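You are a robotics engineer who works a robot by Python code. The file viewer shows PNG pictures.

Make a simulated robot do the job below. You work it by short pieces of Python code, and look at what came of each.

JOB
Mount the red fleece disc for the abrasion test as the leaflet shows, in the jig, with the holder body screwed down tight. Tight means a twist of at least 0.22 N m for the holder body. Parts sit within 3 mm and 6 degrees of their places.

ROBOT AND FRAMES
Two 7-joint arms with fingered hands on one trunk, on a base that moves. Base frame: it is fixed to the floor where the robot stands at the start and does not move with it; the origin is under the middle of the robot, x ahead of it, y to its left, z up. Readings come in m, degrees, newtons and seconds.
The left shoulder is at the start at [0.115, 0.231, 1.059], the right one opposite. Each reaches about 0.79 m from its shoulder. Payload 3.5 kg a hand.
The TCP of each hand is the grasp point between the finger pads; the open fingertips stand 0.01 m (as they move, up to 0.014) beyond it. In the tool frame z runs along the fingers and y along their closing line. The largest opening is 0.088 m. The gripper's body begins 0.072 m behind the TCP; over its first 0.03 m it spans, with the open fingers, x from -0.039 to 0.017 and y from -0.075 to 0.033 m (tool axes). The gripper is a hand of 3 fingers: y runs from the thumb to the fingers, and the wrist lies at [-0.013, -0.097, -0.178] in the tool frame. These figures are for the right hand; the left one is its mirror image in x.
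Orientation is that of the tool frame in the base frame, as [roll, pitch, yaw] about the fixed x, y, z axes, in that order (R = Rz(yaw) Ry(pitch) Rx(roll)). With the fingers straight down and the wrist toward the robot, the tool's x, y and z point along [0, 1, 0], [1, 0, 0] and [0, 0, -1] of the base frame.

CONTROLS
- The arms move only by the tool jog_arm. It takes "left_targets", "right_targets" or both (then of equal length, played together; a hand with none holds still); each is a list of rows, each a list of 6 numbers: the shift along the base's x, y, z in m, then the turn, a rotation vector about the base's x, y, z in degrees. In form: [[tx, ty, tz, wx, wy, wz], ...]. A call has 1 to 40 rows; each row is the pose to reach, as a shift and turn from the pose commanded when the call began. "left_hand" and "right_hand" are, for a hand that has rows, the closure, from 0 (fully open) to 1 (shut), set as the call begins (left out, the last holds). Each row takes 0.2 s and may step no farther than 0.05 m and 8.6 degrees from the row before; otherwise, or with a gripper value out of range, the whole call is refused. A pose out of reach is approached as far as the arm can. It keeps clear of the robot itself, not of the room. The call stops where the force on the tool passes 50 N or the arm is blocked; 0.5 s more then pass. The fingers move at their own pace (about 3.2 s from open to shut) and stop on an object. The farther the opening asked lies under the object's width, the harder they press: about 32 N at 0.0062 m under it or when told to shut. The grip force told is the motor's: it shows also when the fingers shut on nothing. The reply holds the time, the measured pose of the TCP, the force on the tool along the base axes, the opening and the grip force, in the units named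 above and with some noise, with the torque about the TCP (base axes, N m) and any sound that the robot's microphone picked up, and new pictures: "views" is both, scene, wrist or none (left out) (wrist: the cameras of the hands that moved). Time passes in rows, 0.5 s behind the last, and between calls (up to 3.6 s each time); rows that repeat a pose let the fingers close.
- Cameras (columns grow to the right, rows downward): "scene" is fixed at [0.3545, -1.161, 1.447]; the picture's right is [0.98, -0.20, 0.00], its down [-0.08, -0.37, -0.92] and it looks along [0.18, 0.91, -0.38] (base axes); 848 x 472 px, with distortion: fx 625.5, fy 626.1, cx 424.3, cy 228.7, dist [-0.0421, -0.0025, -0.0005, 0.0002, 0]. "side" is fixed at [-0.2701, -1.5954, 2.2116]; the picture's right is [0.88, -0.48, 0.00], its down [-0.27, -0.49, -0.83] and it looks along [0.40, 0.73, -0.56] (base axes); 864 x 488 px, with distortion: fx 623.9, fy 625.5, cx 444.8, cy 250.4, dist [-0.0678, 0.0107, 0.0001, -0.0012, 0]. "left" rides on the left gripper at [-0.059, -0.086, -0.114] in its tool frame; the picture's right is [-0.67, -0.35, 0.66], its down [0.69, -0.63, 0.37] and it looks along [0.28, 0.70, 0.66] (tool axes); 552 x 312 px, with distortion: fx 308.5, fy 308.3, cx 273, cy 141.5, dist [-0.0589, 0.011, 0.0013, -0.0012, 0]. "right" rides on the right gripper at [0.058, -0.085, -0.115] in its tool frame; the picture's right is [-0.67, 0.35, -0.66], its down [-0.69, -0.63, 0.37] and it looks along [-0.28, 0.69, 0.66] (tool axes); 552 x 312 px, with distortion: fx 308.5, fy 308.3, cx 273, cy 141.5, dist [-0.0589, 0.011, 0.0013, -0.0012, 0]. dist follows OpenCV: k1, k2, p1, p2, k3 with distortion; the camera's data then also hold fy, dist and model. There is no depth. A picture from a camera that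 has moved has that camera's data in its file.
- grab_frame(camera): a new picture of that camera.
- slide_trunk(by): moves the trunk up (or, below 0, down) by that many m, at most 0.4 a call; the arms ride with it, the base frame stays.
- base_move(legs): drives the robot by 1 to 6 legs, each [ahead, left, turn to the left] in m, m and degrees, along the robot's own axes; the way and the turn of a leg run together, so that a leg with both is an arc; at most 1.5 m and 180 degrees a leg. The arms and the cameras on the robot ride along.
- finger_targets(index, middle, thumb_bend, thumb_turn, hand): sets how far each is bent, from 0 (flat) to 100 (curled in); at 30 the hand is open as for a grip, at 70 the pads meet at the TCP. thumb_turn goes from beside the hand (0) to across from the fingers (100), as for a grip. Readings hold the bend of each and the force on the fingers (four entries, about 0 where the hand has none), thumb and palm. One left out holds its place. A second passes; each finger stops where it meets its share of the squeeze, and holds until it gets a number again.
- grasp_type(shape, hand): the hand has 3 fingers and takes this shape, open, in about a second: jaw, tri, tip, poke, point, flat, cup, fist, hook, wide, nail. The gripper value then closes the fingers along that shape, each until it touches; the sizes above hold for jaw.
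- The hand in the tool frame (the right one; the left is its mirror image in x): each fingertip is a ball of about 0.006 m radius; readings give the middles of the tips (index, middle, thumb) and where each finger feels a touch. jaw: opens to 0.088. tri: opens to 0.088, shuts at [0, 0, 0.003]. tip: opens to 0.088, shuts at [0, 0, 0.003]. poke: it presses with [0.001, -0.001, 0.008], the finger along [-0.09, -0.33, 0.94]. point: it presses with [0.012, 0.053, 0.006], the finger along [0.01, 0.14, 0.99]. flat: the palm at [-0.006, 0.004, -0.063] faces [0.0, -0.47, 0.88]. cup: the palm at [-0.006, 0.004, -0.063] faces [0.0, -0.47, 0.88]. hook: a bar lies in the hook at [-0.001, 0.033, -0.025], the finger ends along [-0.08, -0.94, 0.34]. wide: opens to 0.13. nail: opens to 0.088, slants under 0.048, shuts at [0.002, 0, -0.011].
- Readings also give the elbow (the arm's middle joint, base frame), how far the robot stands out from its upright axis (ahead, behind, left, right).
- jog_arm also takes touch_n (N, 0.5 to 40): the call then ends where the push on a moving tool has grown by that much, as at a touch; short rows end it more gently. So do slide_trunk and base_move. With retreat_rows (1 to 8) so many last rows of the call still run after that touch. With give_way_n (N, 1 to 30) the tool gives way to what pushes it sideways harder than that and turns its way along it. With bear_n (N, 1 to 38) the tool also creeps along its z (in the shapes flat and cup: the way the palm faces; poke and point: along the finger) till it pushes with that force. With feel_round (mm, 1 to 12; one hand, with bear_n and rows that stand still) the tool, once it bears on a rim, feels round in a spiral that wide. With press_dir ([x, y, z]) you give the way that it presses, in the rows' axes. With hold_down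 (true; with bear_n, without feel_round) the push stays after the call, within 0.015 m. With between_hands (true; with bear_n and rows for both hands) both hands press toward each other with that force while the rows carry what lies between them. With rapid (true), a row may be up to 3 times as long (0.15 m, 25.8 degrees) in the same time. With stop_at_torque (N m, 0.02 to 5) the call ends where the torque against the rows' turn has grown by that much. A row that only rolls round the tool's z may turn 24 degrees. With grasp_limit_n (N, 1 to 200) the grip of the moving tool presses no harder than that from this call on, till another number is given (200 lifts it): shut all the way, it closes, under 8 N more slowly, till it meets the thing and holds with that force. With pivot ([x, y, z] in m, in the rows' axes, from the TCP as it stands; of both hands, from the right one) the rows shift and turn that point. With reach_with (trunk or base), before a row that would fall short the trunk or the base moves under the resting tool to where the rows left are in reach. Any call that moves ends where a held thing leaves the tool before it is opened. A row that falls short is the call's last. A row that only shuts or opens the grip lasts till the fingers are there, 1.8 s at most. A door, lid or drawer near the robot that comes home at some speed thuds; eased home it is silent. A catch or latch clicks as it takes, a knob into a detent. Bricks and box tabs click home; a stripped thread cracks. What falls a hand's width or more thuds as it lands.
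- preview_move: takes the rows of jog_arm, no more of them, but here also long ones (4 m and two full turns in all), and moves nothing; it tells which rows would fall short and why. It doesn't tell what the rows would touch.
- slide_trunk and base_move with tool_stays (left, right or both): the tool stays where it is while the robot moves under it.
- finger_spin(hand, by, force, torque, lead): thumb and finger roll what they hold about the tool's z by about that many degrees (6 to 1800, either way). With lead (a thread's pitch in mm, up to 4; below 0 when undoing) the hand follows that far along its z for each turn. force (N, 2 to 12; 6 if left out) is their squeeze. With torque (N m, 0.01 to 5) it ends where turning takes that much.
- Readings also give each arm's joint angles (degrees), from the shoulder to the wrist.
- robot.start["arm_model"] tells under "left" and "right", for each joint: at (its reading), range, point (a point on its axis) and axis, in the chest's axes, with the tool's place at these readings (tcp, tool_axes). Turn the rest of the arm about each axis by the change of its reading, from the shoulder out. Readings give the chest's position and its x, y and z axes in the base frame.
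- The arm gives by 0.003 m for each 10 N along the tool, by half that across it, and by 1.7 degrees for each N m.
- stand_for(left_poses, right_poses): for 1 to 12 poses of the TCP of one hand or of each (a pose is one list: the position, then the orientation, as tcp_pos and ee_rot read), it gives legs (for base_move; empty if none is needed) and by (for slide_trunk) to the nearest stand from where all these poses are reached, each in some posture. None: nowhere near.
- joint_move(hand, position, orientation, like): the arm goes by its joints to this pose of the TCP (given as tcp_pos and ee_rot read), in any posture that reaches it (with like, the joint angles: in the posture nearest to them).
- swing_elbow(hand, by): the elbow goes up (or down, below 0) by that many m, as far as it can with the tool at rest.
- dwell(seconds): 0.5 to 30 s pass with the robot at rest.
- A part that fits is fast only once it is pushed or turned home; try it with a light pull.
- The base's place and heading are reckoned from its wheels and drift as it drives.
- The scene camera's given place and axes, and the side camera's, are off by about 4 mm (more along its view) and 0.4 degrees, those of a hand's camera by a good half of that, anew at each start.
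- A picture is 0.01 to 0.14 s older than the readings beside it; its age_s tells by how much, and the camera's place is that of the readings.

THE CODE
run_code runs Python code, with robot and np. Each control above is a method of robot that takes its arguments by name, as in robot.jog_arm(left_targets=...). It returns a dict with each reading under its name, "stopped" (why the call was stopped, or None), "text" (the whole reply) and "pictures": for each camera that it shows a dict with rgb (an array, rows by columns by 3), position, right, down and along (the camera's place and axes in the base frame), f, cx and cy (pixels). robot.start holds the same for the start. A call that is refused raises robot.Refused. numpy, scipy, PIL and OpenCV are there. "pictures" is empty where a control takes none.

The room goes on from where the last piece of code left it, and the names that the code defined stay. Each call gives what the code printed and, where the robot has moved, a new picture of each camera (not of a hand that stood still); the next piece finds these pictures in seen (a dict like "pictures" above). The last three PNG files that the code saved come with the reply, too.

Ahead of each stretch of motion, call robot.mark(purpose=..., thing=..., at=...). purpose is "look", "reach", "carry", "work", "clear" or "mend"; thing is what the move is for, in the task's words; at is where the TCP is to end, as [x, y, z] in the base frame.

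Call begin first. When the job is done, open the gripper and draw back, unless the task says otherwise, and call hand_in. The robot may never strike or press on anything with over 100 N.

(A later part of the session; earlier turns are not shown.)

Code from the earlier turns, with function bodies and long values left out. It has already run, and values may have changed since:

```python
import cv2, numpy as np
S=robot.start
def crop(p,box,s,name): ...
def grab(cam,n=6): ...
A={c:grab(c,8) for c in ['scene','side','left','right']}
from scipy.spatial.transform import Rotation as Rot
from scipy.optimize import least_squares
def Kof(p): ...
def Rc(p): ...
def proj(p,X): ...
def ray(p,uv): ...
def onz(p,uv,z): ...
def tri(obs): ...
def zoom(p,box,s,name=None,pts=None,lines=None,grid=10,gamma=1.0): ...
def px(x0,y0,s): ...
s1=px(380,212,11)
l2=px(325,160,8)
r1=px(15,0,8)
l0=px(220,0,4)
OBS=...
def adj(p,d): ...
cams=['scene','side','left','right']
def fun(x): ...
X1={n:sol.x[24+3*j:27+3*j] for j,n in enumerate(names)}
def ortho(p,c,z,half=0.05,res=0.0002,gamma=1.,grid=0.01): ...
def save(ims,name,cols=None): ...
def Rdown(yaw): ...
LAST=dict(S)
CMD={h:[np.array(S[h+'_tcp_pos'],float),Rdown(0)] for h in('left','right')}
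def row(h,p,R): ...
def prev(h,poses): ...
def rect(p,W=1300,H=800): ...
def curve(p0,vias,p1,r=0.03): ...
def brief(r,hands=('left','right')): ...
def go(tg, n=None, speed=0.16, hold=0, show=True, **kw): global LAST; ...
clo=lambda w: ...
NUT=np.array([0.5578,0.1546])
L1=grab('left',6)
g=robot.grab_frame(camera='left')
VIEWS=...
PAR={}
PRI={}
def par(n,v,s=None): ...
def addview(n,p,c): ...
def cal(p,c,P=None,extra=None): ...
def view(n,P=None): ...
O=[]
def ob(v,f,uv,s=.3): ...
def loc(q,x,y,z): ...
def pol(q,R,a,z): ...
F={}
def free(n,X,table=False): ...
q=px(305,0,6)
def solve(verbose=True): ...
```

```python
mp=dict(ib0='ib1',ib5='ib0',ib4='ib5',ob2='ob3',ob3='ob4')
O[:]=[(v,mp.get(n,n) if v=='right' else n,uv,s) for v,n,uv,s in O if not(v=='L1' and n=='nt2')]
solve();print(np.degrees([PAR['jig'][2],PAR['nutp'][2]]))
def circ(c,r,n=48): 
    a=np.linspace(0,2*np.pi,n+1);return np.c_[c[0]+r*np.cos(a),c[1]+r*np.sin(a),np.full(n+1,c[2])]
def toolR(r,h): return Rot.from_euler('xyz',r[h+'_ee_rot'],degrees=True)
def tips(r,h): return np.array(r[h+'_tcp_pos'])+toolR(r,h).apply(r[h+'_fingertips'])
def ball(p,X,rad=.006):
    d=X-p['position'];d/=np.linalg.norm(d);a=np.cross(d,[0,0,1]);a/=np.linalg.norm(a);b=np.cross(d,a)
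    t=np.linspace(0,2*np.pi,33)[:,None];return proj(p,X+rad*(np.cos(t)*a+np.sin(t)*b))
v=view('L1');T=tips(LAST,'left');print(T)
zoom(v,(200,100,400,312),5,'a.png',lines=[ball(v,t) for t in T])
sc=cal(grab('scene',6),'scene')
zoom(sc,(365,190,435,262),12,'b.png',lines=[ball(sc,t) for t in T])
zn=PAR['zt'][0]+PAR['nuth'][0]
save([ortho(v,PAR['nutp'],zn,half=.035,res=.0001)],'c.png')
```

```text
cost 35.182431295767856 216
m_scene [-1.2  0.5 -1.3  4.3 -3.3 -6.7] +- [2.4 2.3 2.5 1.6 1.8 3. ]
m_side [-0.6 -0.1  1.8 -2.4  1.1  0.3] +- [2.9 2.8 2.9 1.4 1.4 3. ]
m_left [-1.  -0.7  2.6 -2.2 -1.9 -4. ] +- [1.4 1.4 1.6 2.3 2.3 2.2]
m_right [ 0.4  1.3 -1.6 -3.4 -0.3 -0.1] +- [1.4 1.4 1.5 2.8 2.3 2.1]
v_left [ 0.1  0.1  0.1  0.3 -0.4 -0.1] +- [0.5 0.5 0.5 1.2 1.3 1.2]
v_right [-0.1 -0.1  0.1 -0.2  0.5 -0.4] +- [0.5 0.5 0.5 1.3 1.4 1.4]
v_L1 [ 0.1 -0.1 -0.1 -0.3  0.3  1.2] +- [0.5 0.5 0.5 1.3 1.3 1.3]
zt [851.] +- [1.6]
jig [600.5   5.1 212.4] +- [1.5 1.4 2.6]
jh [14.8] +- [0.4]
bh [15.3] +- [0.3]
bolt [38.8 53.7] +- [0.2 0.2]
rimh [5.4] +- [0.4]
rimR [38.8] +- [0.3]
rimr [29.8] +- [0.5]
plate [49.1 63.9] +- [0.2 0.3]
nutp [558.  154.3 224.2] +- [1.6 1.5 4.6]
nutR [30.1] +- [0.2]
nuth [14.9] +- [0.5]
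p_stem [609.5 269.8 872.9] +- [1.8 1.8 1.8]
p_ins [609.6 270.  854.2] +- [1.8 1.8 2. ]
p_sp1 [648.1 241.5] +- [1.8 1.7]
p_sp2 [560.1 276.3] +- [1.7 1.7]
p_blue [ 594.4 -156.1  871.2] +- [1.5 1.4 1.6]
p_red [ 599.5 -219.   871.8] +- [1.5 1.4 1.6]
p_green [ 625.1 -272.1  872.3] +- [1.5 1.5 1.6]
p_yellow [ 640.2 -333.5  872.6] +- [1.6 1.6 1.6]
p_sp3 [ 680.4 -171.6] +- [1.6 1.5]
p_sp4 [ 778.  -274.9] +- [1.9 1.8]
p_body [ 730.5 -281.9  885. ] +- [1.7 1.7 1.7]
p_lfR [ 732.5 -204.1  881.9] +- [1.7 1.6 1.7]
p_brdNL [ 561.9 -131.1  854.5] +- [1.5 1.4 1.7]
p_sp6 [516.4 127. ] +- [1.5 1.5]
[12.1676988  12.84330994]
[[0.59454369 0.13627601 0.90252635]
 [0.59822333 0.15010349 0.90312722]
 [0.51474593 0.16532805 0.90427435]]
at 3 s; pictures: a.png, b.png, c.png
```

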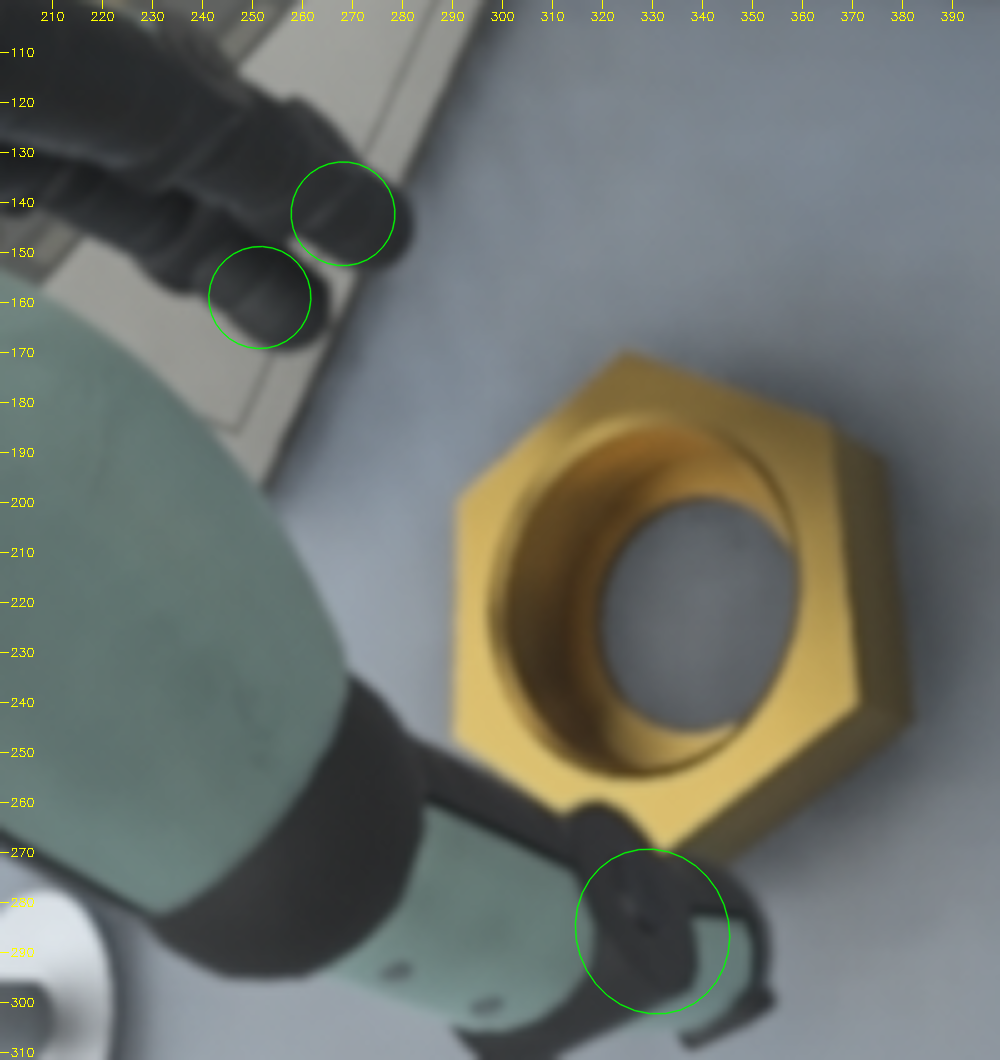

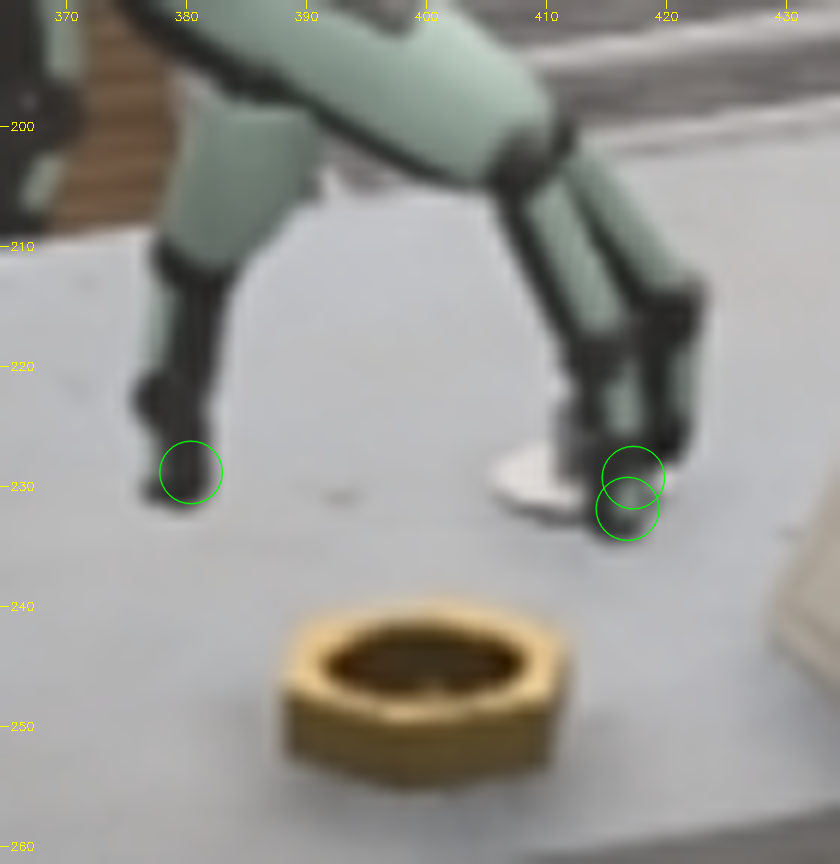

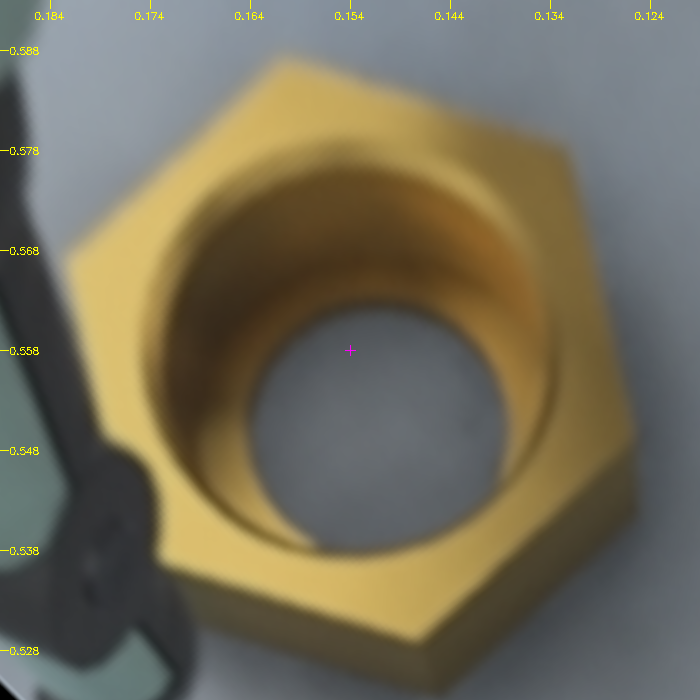

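```python
print(LAST['right_tcp_pos'],LAST['right_ee_rot'],LAST['chest position'],LAST['robot x, y, heading'],robot.grab_frame(camera='right')['pictures']['right']['position'])
CAMT={'left':np.array([-.059,-.086,-.114]),'right':np.array([.058,-.085,-.115])}
CAMR={h:Rdown(0).as_matrix().T@Rc(A[h]).T for h in CAMT}   # camera axes in the tool frame
def tcp_cam(p,h):
    R=Rc(p).T@CAMR[h].T; return p['position']-R@CAMT[h],Rot.from_matrix(R)
r=go({'left':dict(p=[0.5595,0.1552,0.8640],grip=clo(0.064))},speed=.06)
L2=grab('left',4);print(tcp_cam(L2,'left')[0]);print(LAST['right_tcp_pos'],LAST['right_ee_rot'],LAST['chest position'],LAST['robot x, y, heading'])
sc=cal(grab('scene',6),'scene');T=tips(LAST,'left');v=cal(L2,'left')
zoom(sc,(365,210,435,272),12,'b.png',lines=[ball(sc,t) for t in T])
zoom(v,(200,100,400,312),5,'a.png',lines=[ball(v,t) for t in T],pts=proj(v,[F['nt%d'%k](PAR) for k in range(6)]))
```

```text
[0.3982, -0.1966, 1.1018] [-180.0, 0.0, 90.1] [0.0564, -0.0002, 1.0444] [-0.0001, -0.0018, 0.0] [ 0.3141 -0.1386  1.2173]
t 3.9 stopped: None
left {'tcp_pos': [0.5588, 0.1549, 0.865], 'ee_rot': [-179.9, 0.0, 73.1], 'wrist_force': [0.6, 0.0, -0.1], 'wrist_torque': [0.03, 0.01, 0.01], 'width': 0.065, 'finger_force': 0.1, 'shape': 'jaw', 'bend': [41.0, 41.0, 39.0, 99.0], 'finger forces': [0.0, 0.0, 0.1, 0.1, 0.0, 0.0], 'fingertips': [[-0.005, 0.0378, 0.003], [0.0084, 0.0386, 0.003], [0.0, -0.0387, 0.0037]], 'joint angles': [74.6, 64.2, -49.3, 117.2, 83.2, -89.4, 78.1], 'elbow': [0.3285, 0.4471, 1.005]}
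  >> left joints allow a turn about the tool's z of [120.0, -70.0]
[0.5582651  0.15290764 0.86453385]
[0.3982, -0.1966, 1.1018] [-180.0, 0.0, 90.1] [0.0564, -0.0002, 1.0444] [-0.0001, -0.0018, 0.0]
at 4 s; pictures: scene, left, side, b.png, a.png
```

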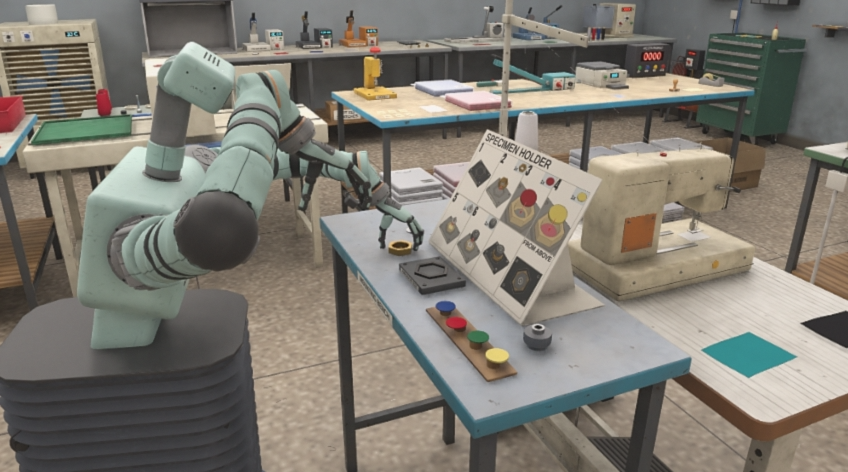

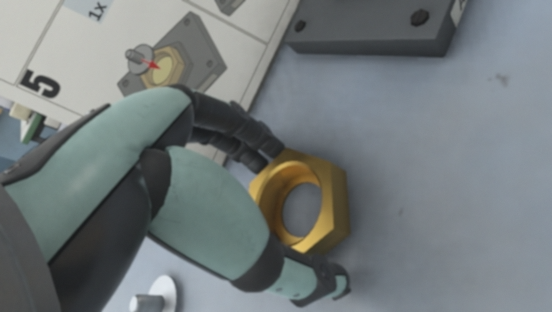

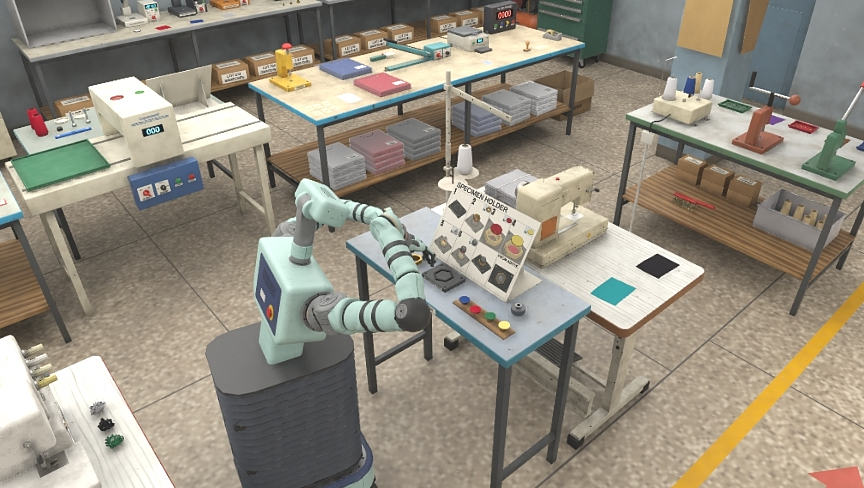

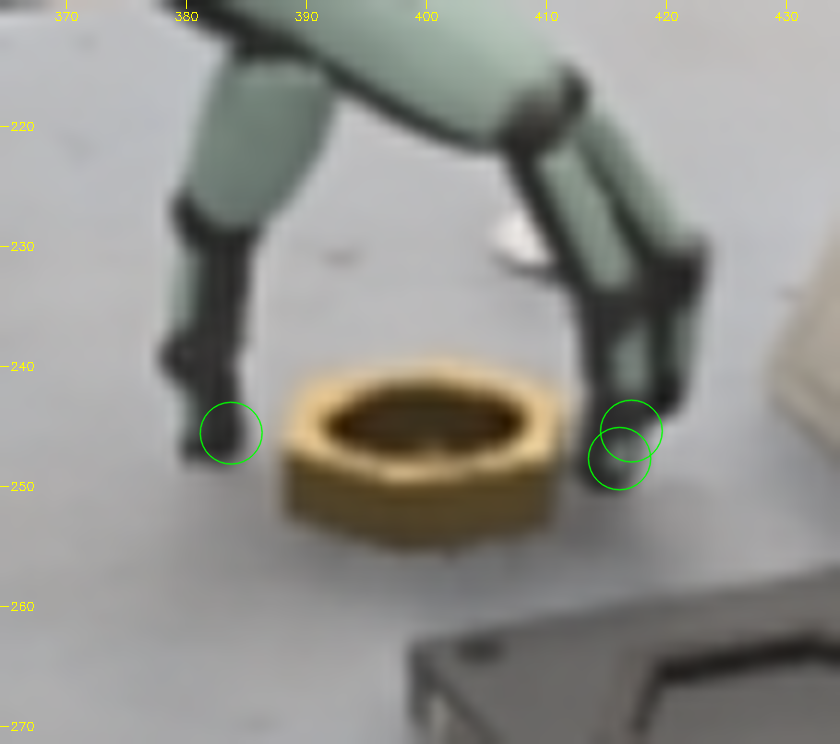

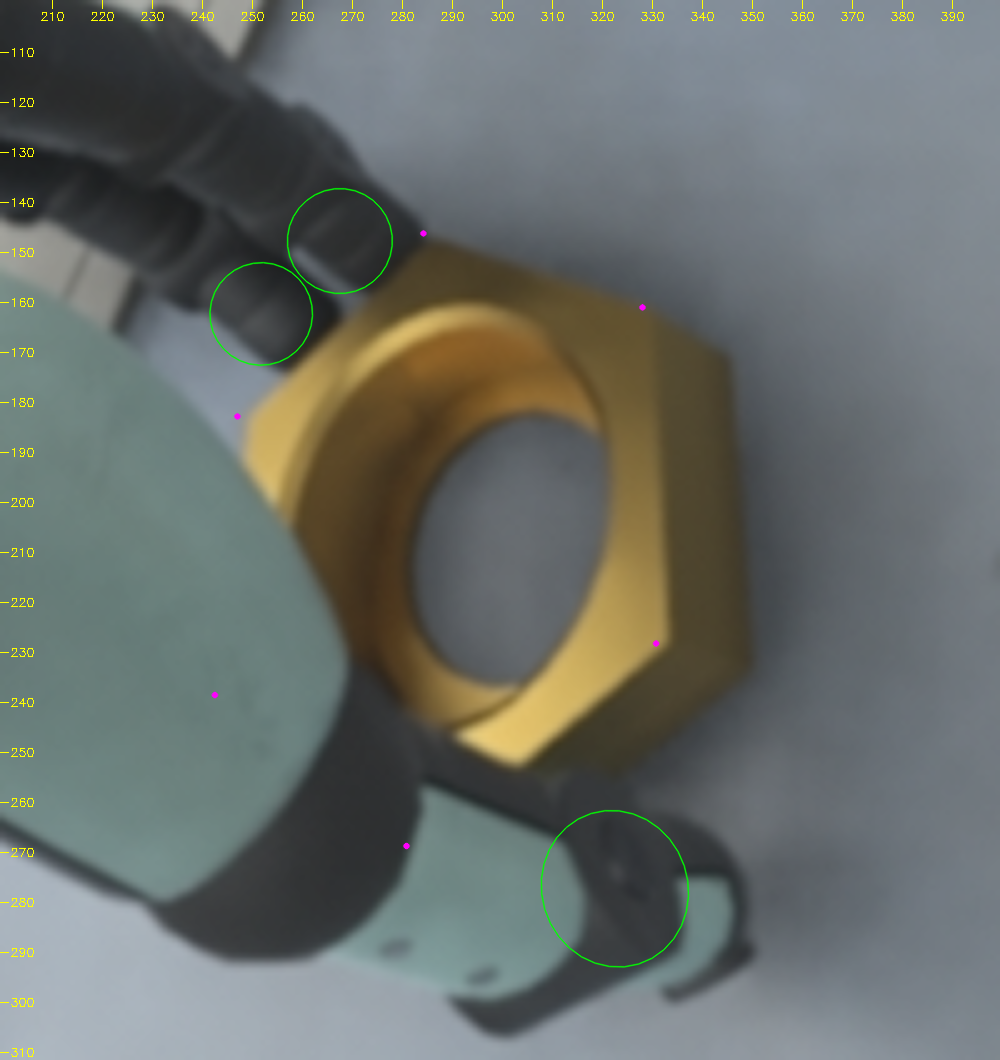

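```python
r=go({'left':dict(p=CMD['left'][0]+[0.0012,-0.0003,-0.0005],grip=clo(0.040))},n=2,hold=1,grasp_limit_n=16)
L3=grab('left',4);print(tcp_cam(L3,'left')[0])
sc=cal(grab('scene',6),'scene');T=tips(LAST,'left');v=cal(L3,'left')
zoom(sc,(365,210,435,272),12,'b.png',lines=[ball(sc,t) for t in T])
zoom(v,(200,100,400,312),5,'a.png',lines=[ball(v,t) for t in T],pts=proj(v,[F['nt%d'%k](PAR) for k in range(6)]),gamma=.7)
```

```text
t 5.3 stopped: None
left {'tcp_pos': [0.5596, 0.1543, 0.8653], 'ee_rot': [-179.9, 0.0, 73.1], 'wrist_force': [0.4, 0.2, 0.3], 'wrist_torque': [0.0, 0.0, 0.0], 'width': 0.0454, 'finger_force': 15.9, 'shape': 'jaw', 'bend': [50.0, 50.0, 49.0, 100.0], 'finger forces': [9.6, 5.6, 0.0, 0.0, 15.5, 0.0], 'fingertips': [[-0.0049, 0.028, 0.003], [0.0087, 0.0288, 0.0035], [0.0, -0.0316, 0.0027]], 'touch': [[-0.0051, 0.0244, 0.0026], [0.0087, 0.0246, 0.0033], [0.0005, -0.0268, 0.0032]], 'joint angles': [74.5, 64.0, -49.3, 117.0, 83.1, -89.3, 77.9], 'elbow': [0.3319, 0.4439, 1.0065]}
  >> left joints allow a turn about the tool's z of [120.0, -70.0]
[0.56069822 0.15314762 0.86364269]
at 5 s; pictures: scene, left, side, b.png, a.png
```

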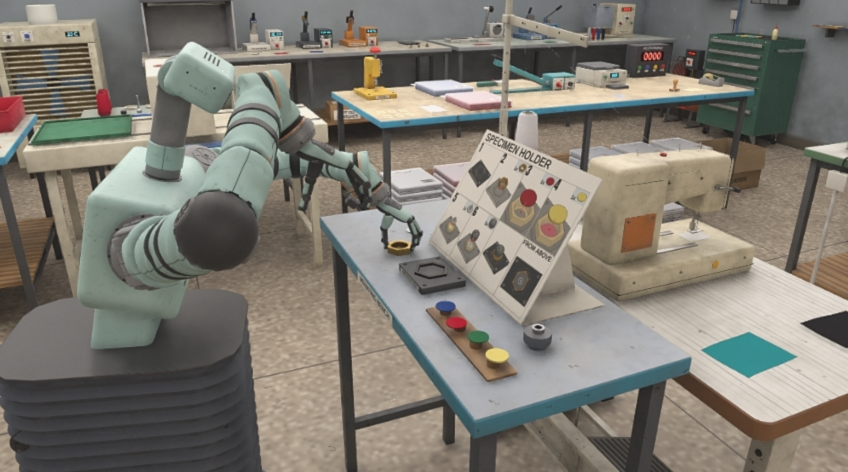

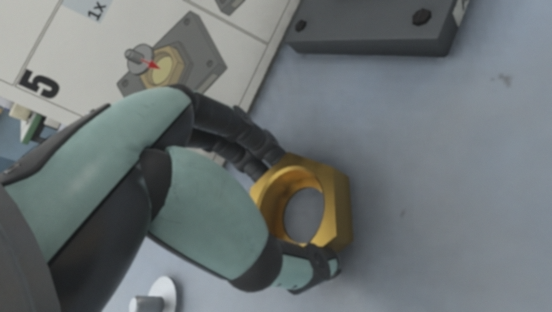

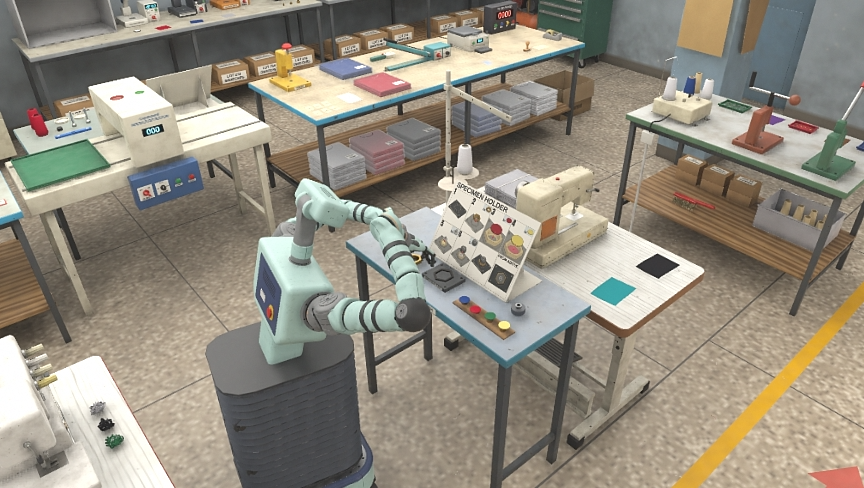

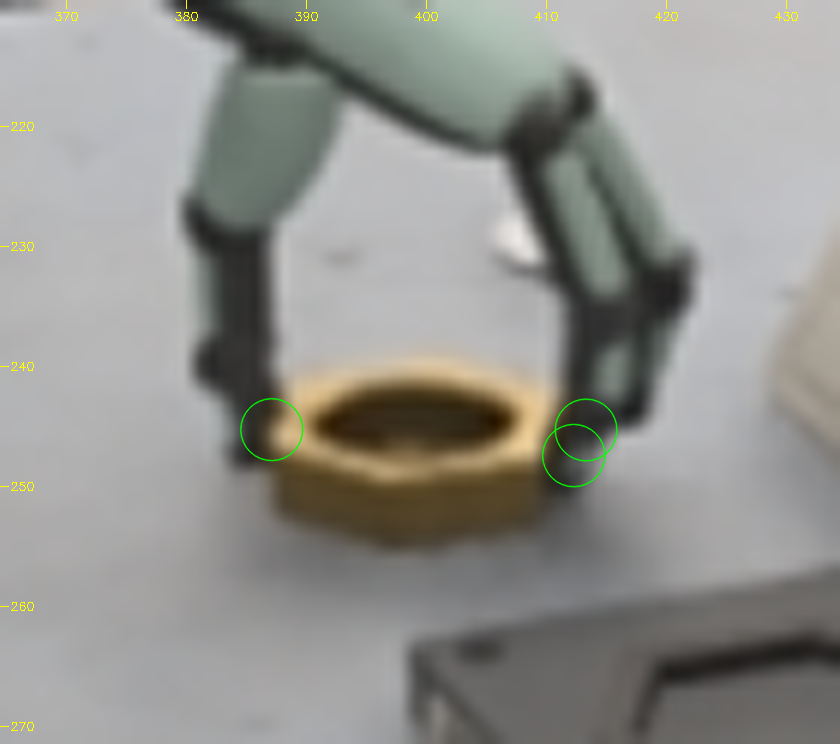

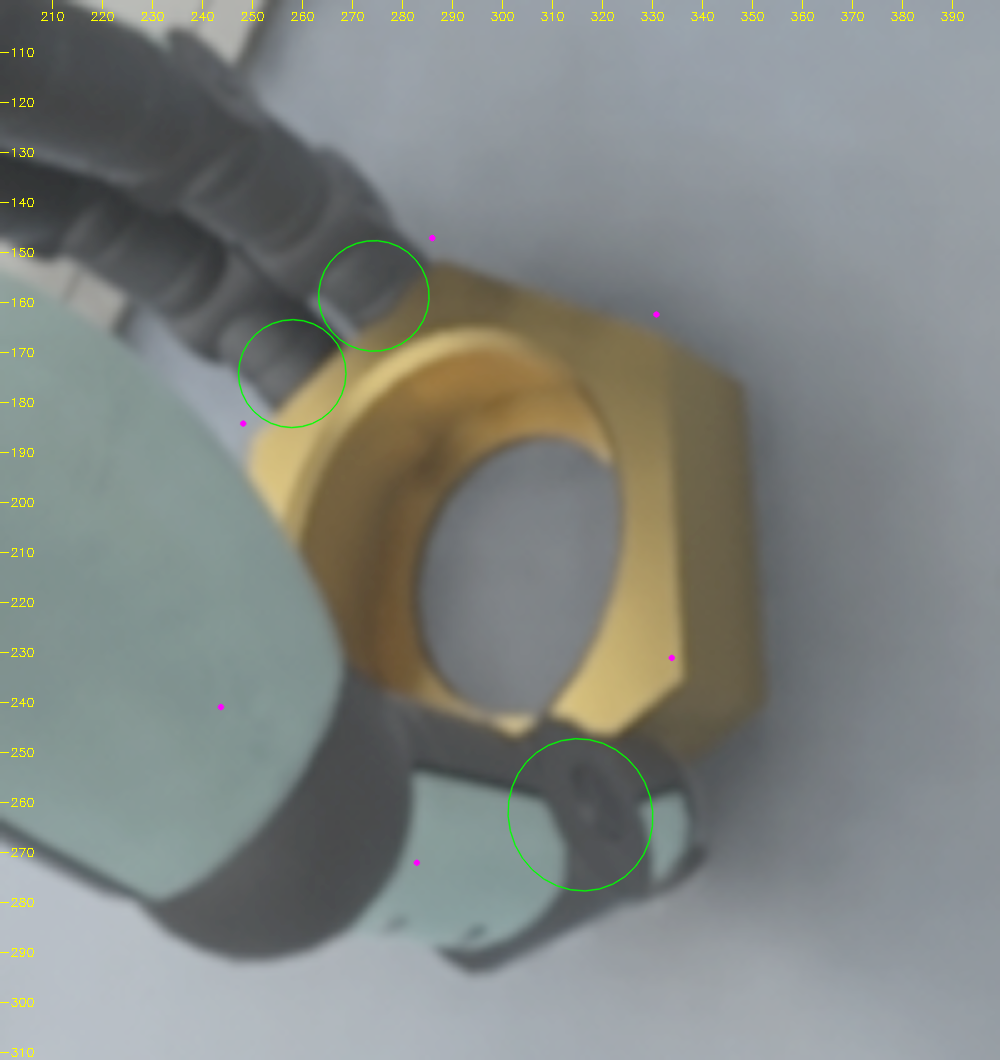

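```python
p0=CMD['left'][0].copy();PICKZ=p0[2]
p1=p0+[0.0445,-0.1498,0.025]
robot.mark(purpose='carry',thing='holder nut',at=[float(p1[0]),float(p1[1]),float(p0[2]+.015)])
r=go({'left':dict(p=p1,yaw=-17.9,via=[p0+[0,0,.05],p1+[0,0,.025]])},speed=.11)
L4=grab('left',6);R4=grab('right',6);S4=grab('scene',6);print(tcp_cam(L4,'left')[0],CMD['left'][0])
v=cal(L4,'left')
zoom(v,(200,60,450,312),4,'a.png',gamma=.7,pts=proj(v,[F['ot%d'%k](PAR) for k in range(6)]+[F[n](PAR) for n in('NL','FL','FR','NR')]))
zoom(S4,(390,230,475,300),12,'b.png',gamma=.8)
zoom(R4,(15,0,165,92),8,'c.png',gamma=.8)
```

```text
t 7.6 stopped: None
left {'tcp_pos': [0.6053, 0.0048, 0.8906], 'ee_rot': [-179.8, -0.2, 72.2], 'wrist_force': [-0.2, -0.5, -1.8], 'wrist_torque': [-0.03, 0.0, 0.01], 'width': 0.0451, 'finger_force': 15.5, 'shape': 'jaw', 'bend': [50.0, 50.0, 49.0, 100.0], 'finger forces': [9.7, 5.7, 0.0, 0.0, 15.5, 0.0], 'fingertips': [[-0.0049, 0.028, 0.003], [0.0087, 0.0288, 0.0035], [0.0, -0.0316, 0.0027]], 'touch': [[-0.0046, 0.0257, 0.002], [0.0085, 0.0247, 0.0031], [0.0003, -0.0269, 0.0037]], 'joint angles': [92.0, 38.2, -58.1, 94.9, 82.5, -96.4, 84.7], 'elbow': [0.4048, 0.3077, 1.0168]}
  >> left joints allow a turn about the tool's z of [110.0, -90.0]
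[0.60454322 0.00421499 0.88965925] [0.6052 0.0051 0.8885]
at 8 s; pictures: scene, left, side, a.png, b.png, c.png
```

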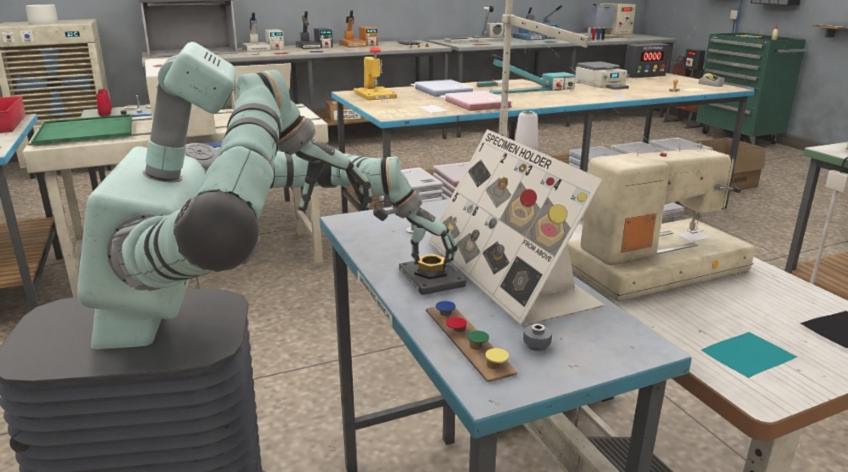

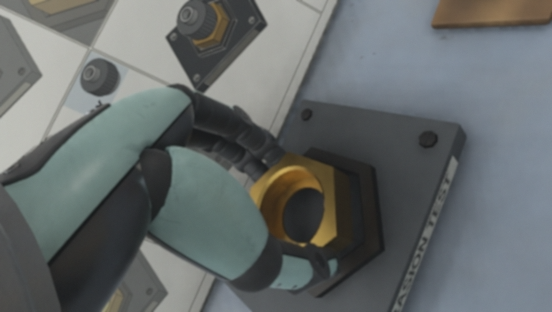

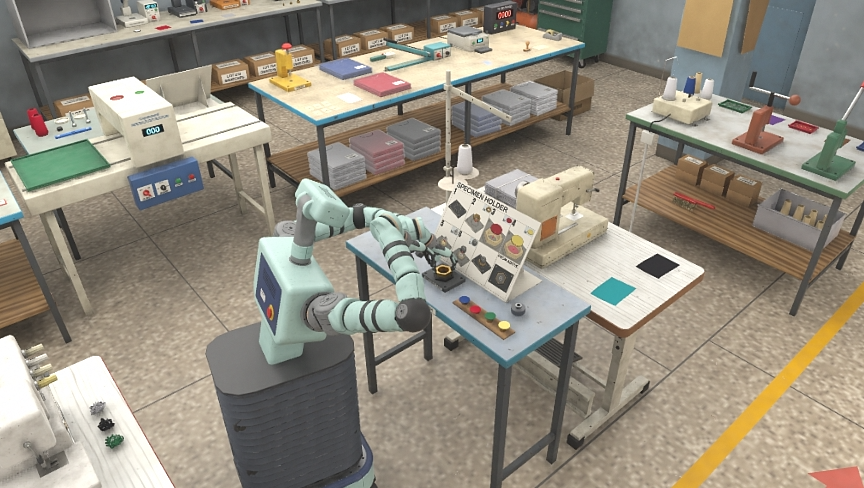

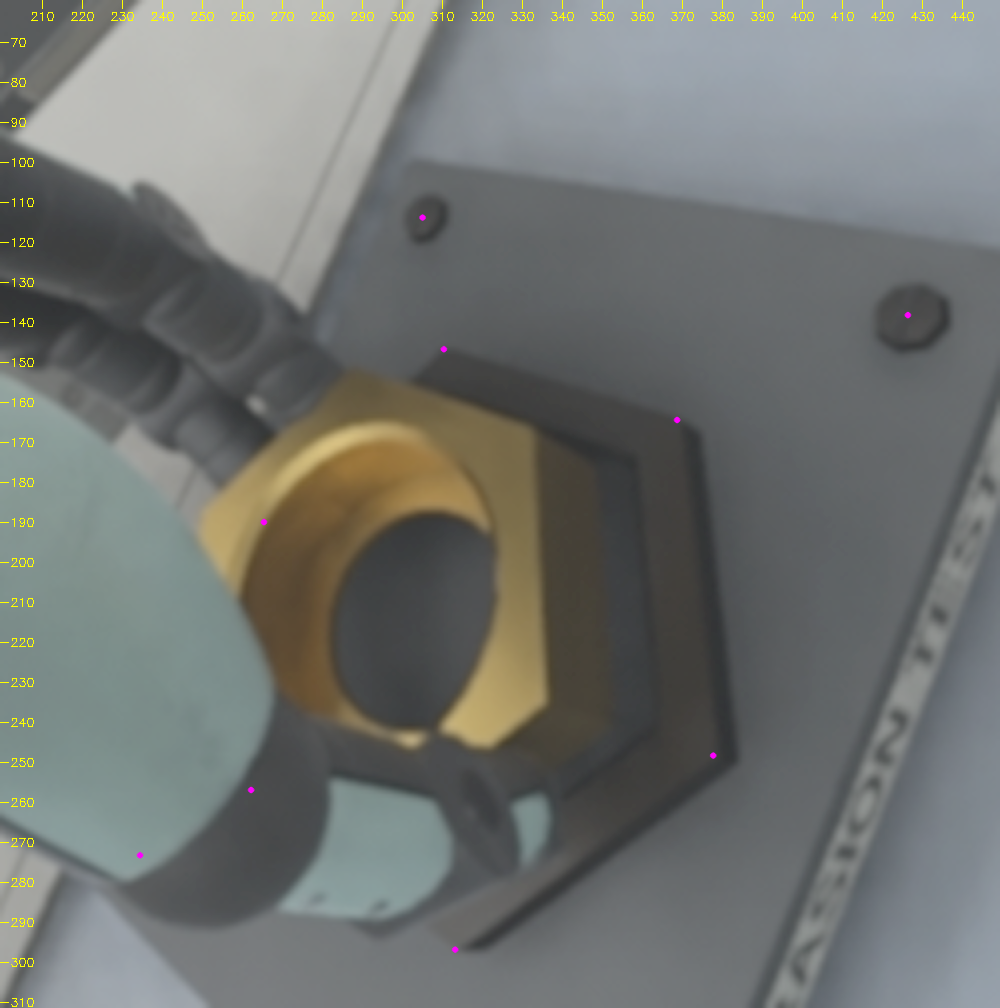

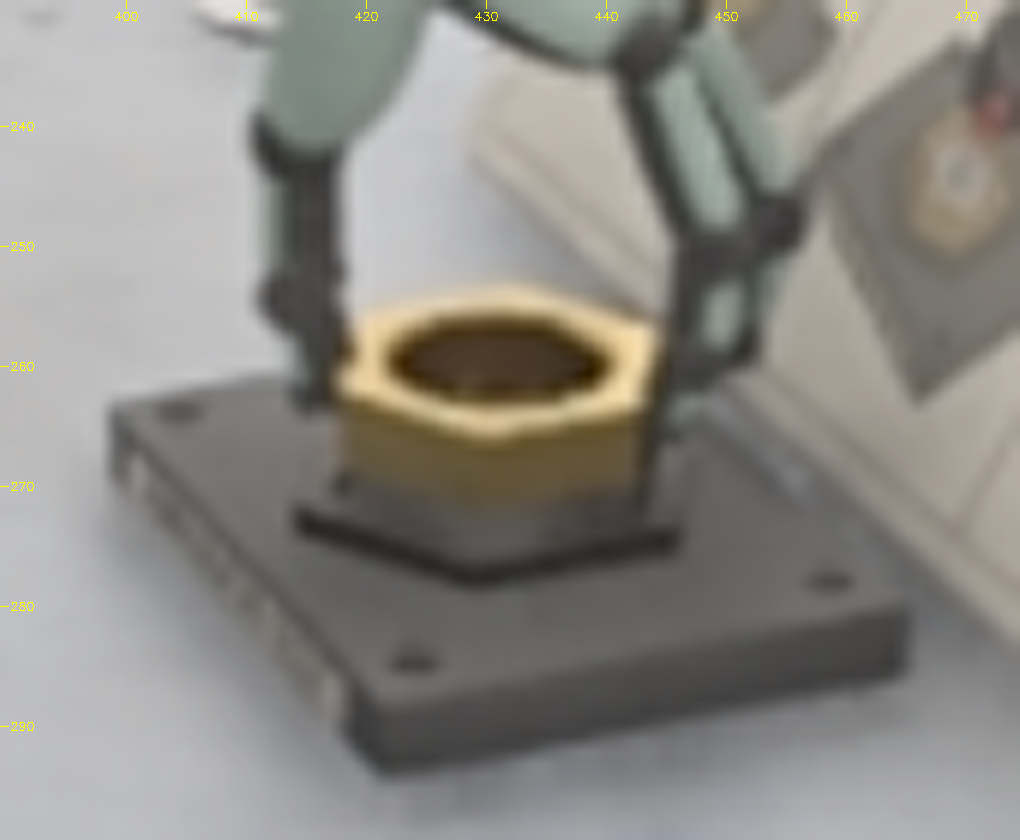

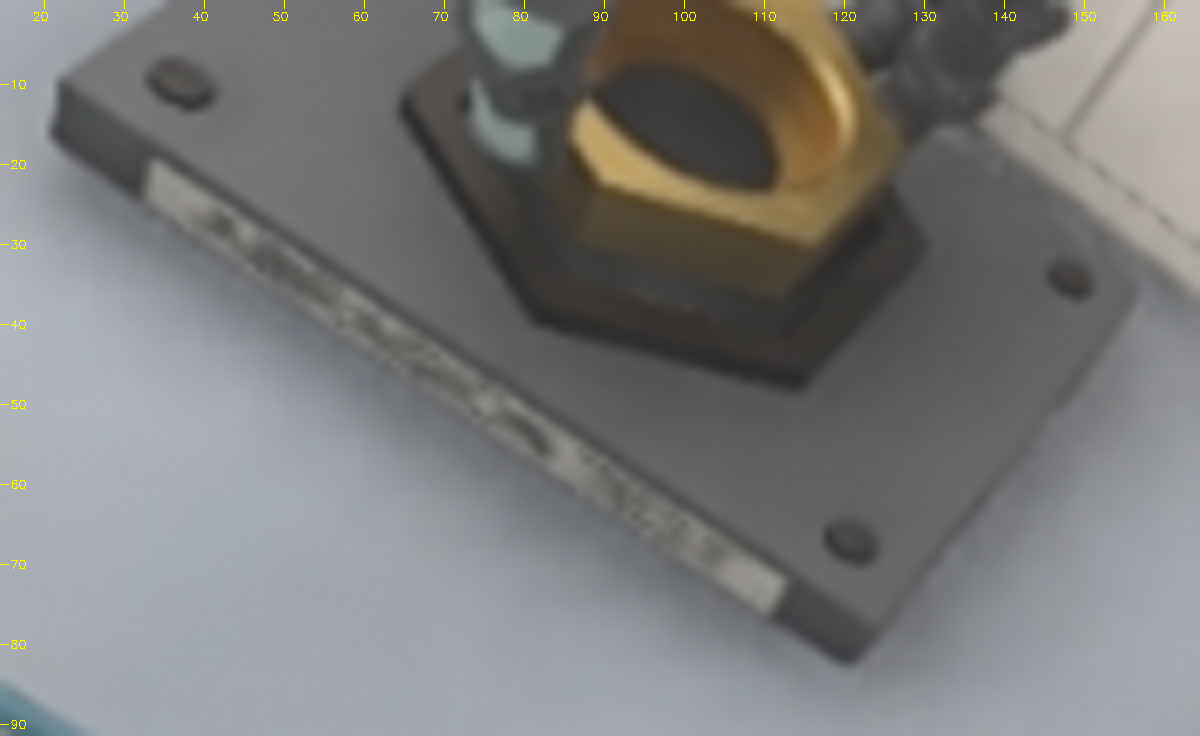

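```python
def addview(n,p,c):
    VIEWS[n]=(p,c)
    if c in('left','right'): par('v_'+n,np.zeros(6),[.0007]*3+[np.radians(.08)]*3)
addview('L4',L4,'left');addview('R4',R4,'right');addview('S4',S4,'scene')
par('n4',[.6005,.0051,np.radians(12),.892])
for k in range(6):
    F['n4t%d'%k]=lambda P,k=k:pol(P['n4'],P['nutR'][0],60*k,P['n4'][3])
    F['n4b%d'%k]=lambda P,k=k:pol(P['n4'],P['nutR'][0],60*k,P['n4'][3]-P['nuth'][0])
    F['it%d'%k]=lambda P,k=k:pol(P['jig'],P['rimr'][0],60*k,P['zt'][0]+P['jh'][0]+P['rimh'][0]-.0015)
F['n4c']=lambda P:P['n4'][[0,1,3]]
q=px(200,60,4)
for n,uv in dict(FR=(426,218),NR=(912,317),ot5=(447,347),ob4=(700,433),ob3=(739,762),ob2=(482,951),n4t5=(353,367),n4t4=(533,426),n4t3=(548,703),n4b4=(594,466),n4b3=(613,726),it4=(637,457),it3=(660,725)).items(): ob('L4',n,q(*uv),.5)
for n,uv in dict(NL=(181,84),NR=(851,542),FR=(1070,279),n4t3=(598,181),n4t4=(813,247),n4t5=(905,143),n4b3=(578,243),n4b4=(783,300)).items(): ob('R4',n,r1(*uv),.4)
q=px(390,230,12);ob('S4','n4c',q(499,360),.3);ob('S4','n4t4',q(493,438),.4)
solve(False)
for k in('jig','n4','zt','jh','rimh','rimr','rimR','nutR','nuth','v_L4','m_left'):print(k,(PAR[k]*1000).round(1))
```

```text
cost 53.115380060046434 274
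  big right ib1 [-1.29 -0.24]
  big right ib5 [0.51 1.13]
  big L4 it4 [-0.01  2.09]
  big S4 n4t4 [-1. -0.]
jig [600.9   5.2 212. ]
n4 [601.6   7.2 215.5 890.6]
zt [851.]
jh [14.8]
rimh [5.6]
rimr [30.9]
rimR [38.9]
nutR [30.2]
nuth [14.4]
v_L4 [ 0.2  0.1  0.3 -0.4 -0.3  0.4]
m_left [-1.5 -0.5  2.9 -1.7 -1.7 -5.3]
at 8 s; pictures: none, as the robot has not moved
```

```python
p0=CMD['left'][0].copy()
r=go({'left':dict(p=p0+[-.0007,-.002,-.0115],via=[p0+[-.0007,-.002,-.002]])},n=6,touch_n=4)
print(CMD['left'][0],p0)
L5=grab('left',4);R5=grab('right',4);S5=grab('scene',6);print(tcp_cam(L5,'left')[0])
zoom(L5,(200,60,450,312),4,'a.png',gamma=.7)
zoom(S5,(390,230,475,300),12,'b.png',gamma=.8)
zoom(R5,(15,0,165,92),8,'c.png',gamma=.8)
```

```text
t 9.3 stopped: stopped in row 6 (left hand): the force on the tool changed by as much as was asked; the commanded pose now lies on the row's line, as far along as the tool got
left {'tcp_pos': [0.6048, 0.002, 0.8812], 'ee_rot': [-179.9, -0.2, 72.2], 'wrist_force': [1.0, 1.3, -0.4], 'wrist_torque': [-0.03, -0.03, -0.01], 'width': 0.045, 'finger_force': 16.0, 'shape': 'jaw', 'bend': [50.0, 50.0, 49.0, 100.0], 'finger forces': [10.4, 6.5, 0.0, 0.1, 15.5, 0.0], 'fingertips': [[-0.0049, 0.028, 0.003], [0.0087, 0.0288, 0.0035], [0.0, -0.0316, 0.0027]], 'touch': [[-0.0051, 0.0246, 0.0037], [0.0094, 0.0257, 0.0041], [0.0, -0.0275, 0.0032]], 'joint angles': [91.2, 37.7, -58.5, 94.9, 81.1, -95.8, 84.9], 'elbow': [0.4062, 0.3071, 1.0106]}
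  >> left joints allow a turn about the tool's z of [110.0, -90.0]
  >> stopped in row 6 (left hand) the force on the tool changed by as much as was asked; the commanded pose now lies on the row's line, as far along as the tool got
[0.6048 0.002  0.8812] [0.6052 0.0051 0.8885]
[6.04165334e-01 2.99460155e-04 8.81574473e-01]
at 9 s; pictures: scene, left, side, a.png, b.png, c.png
```

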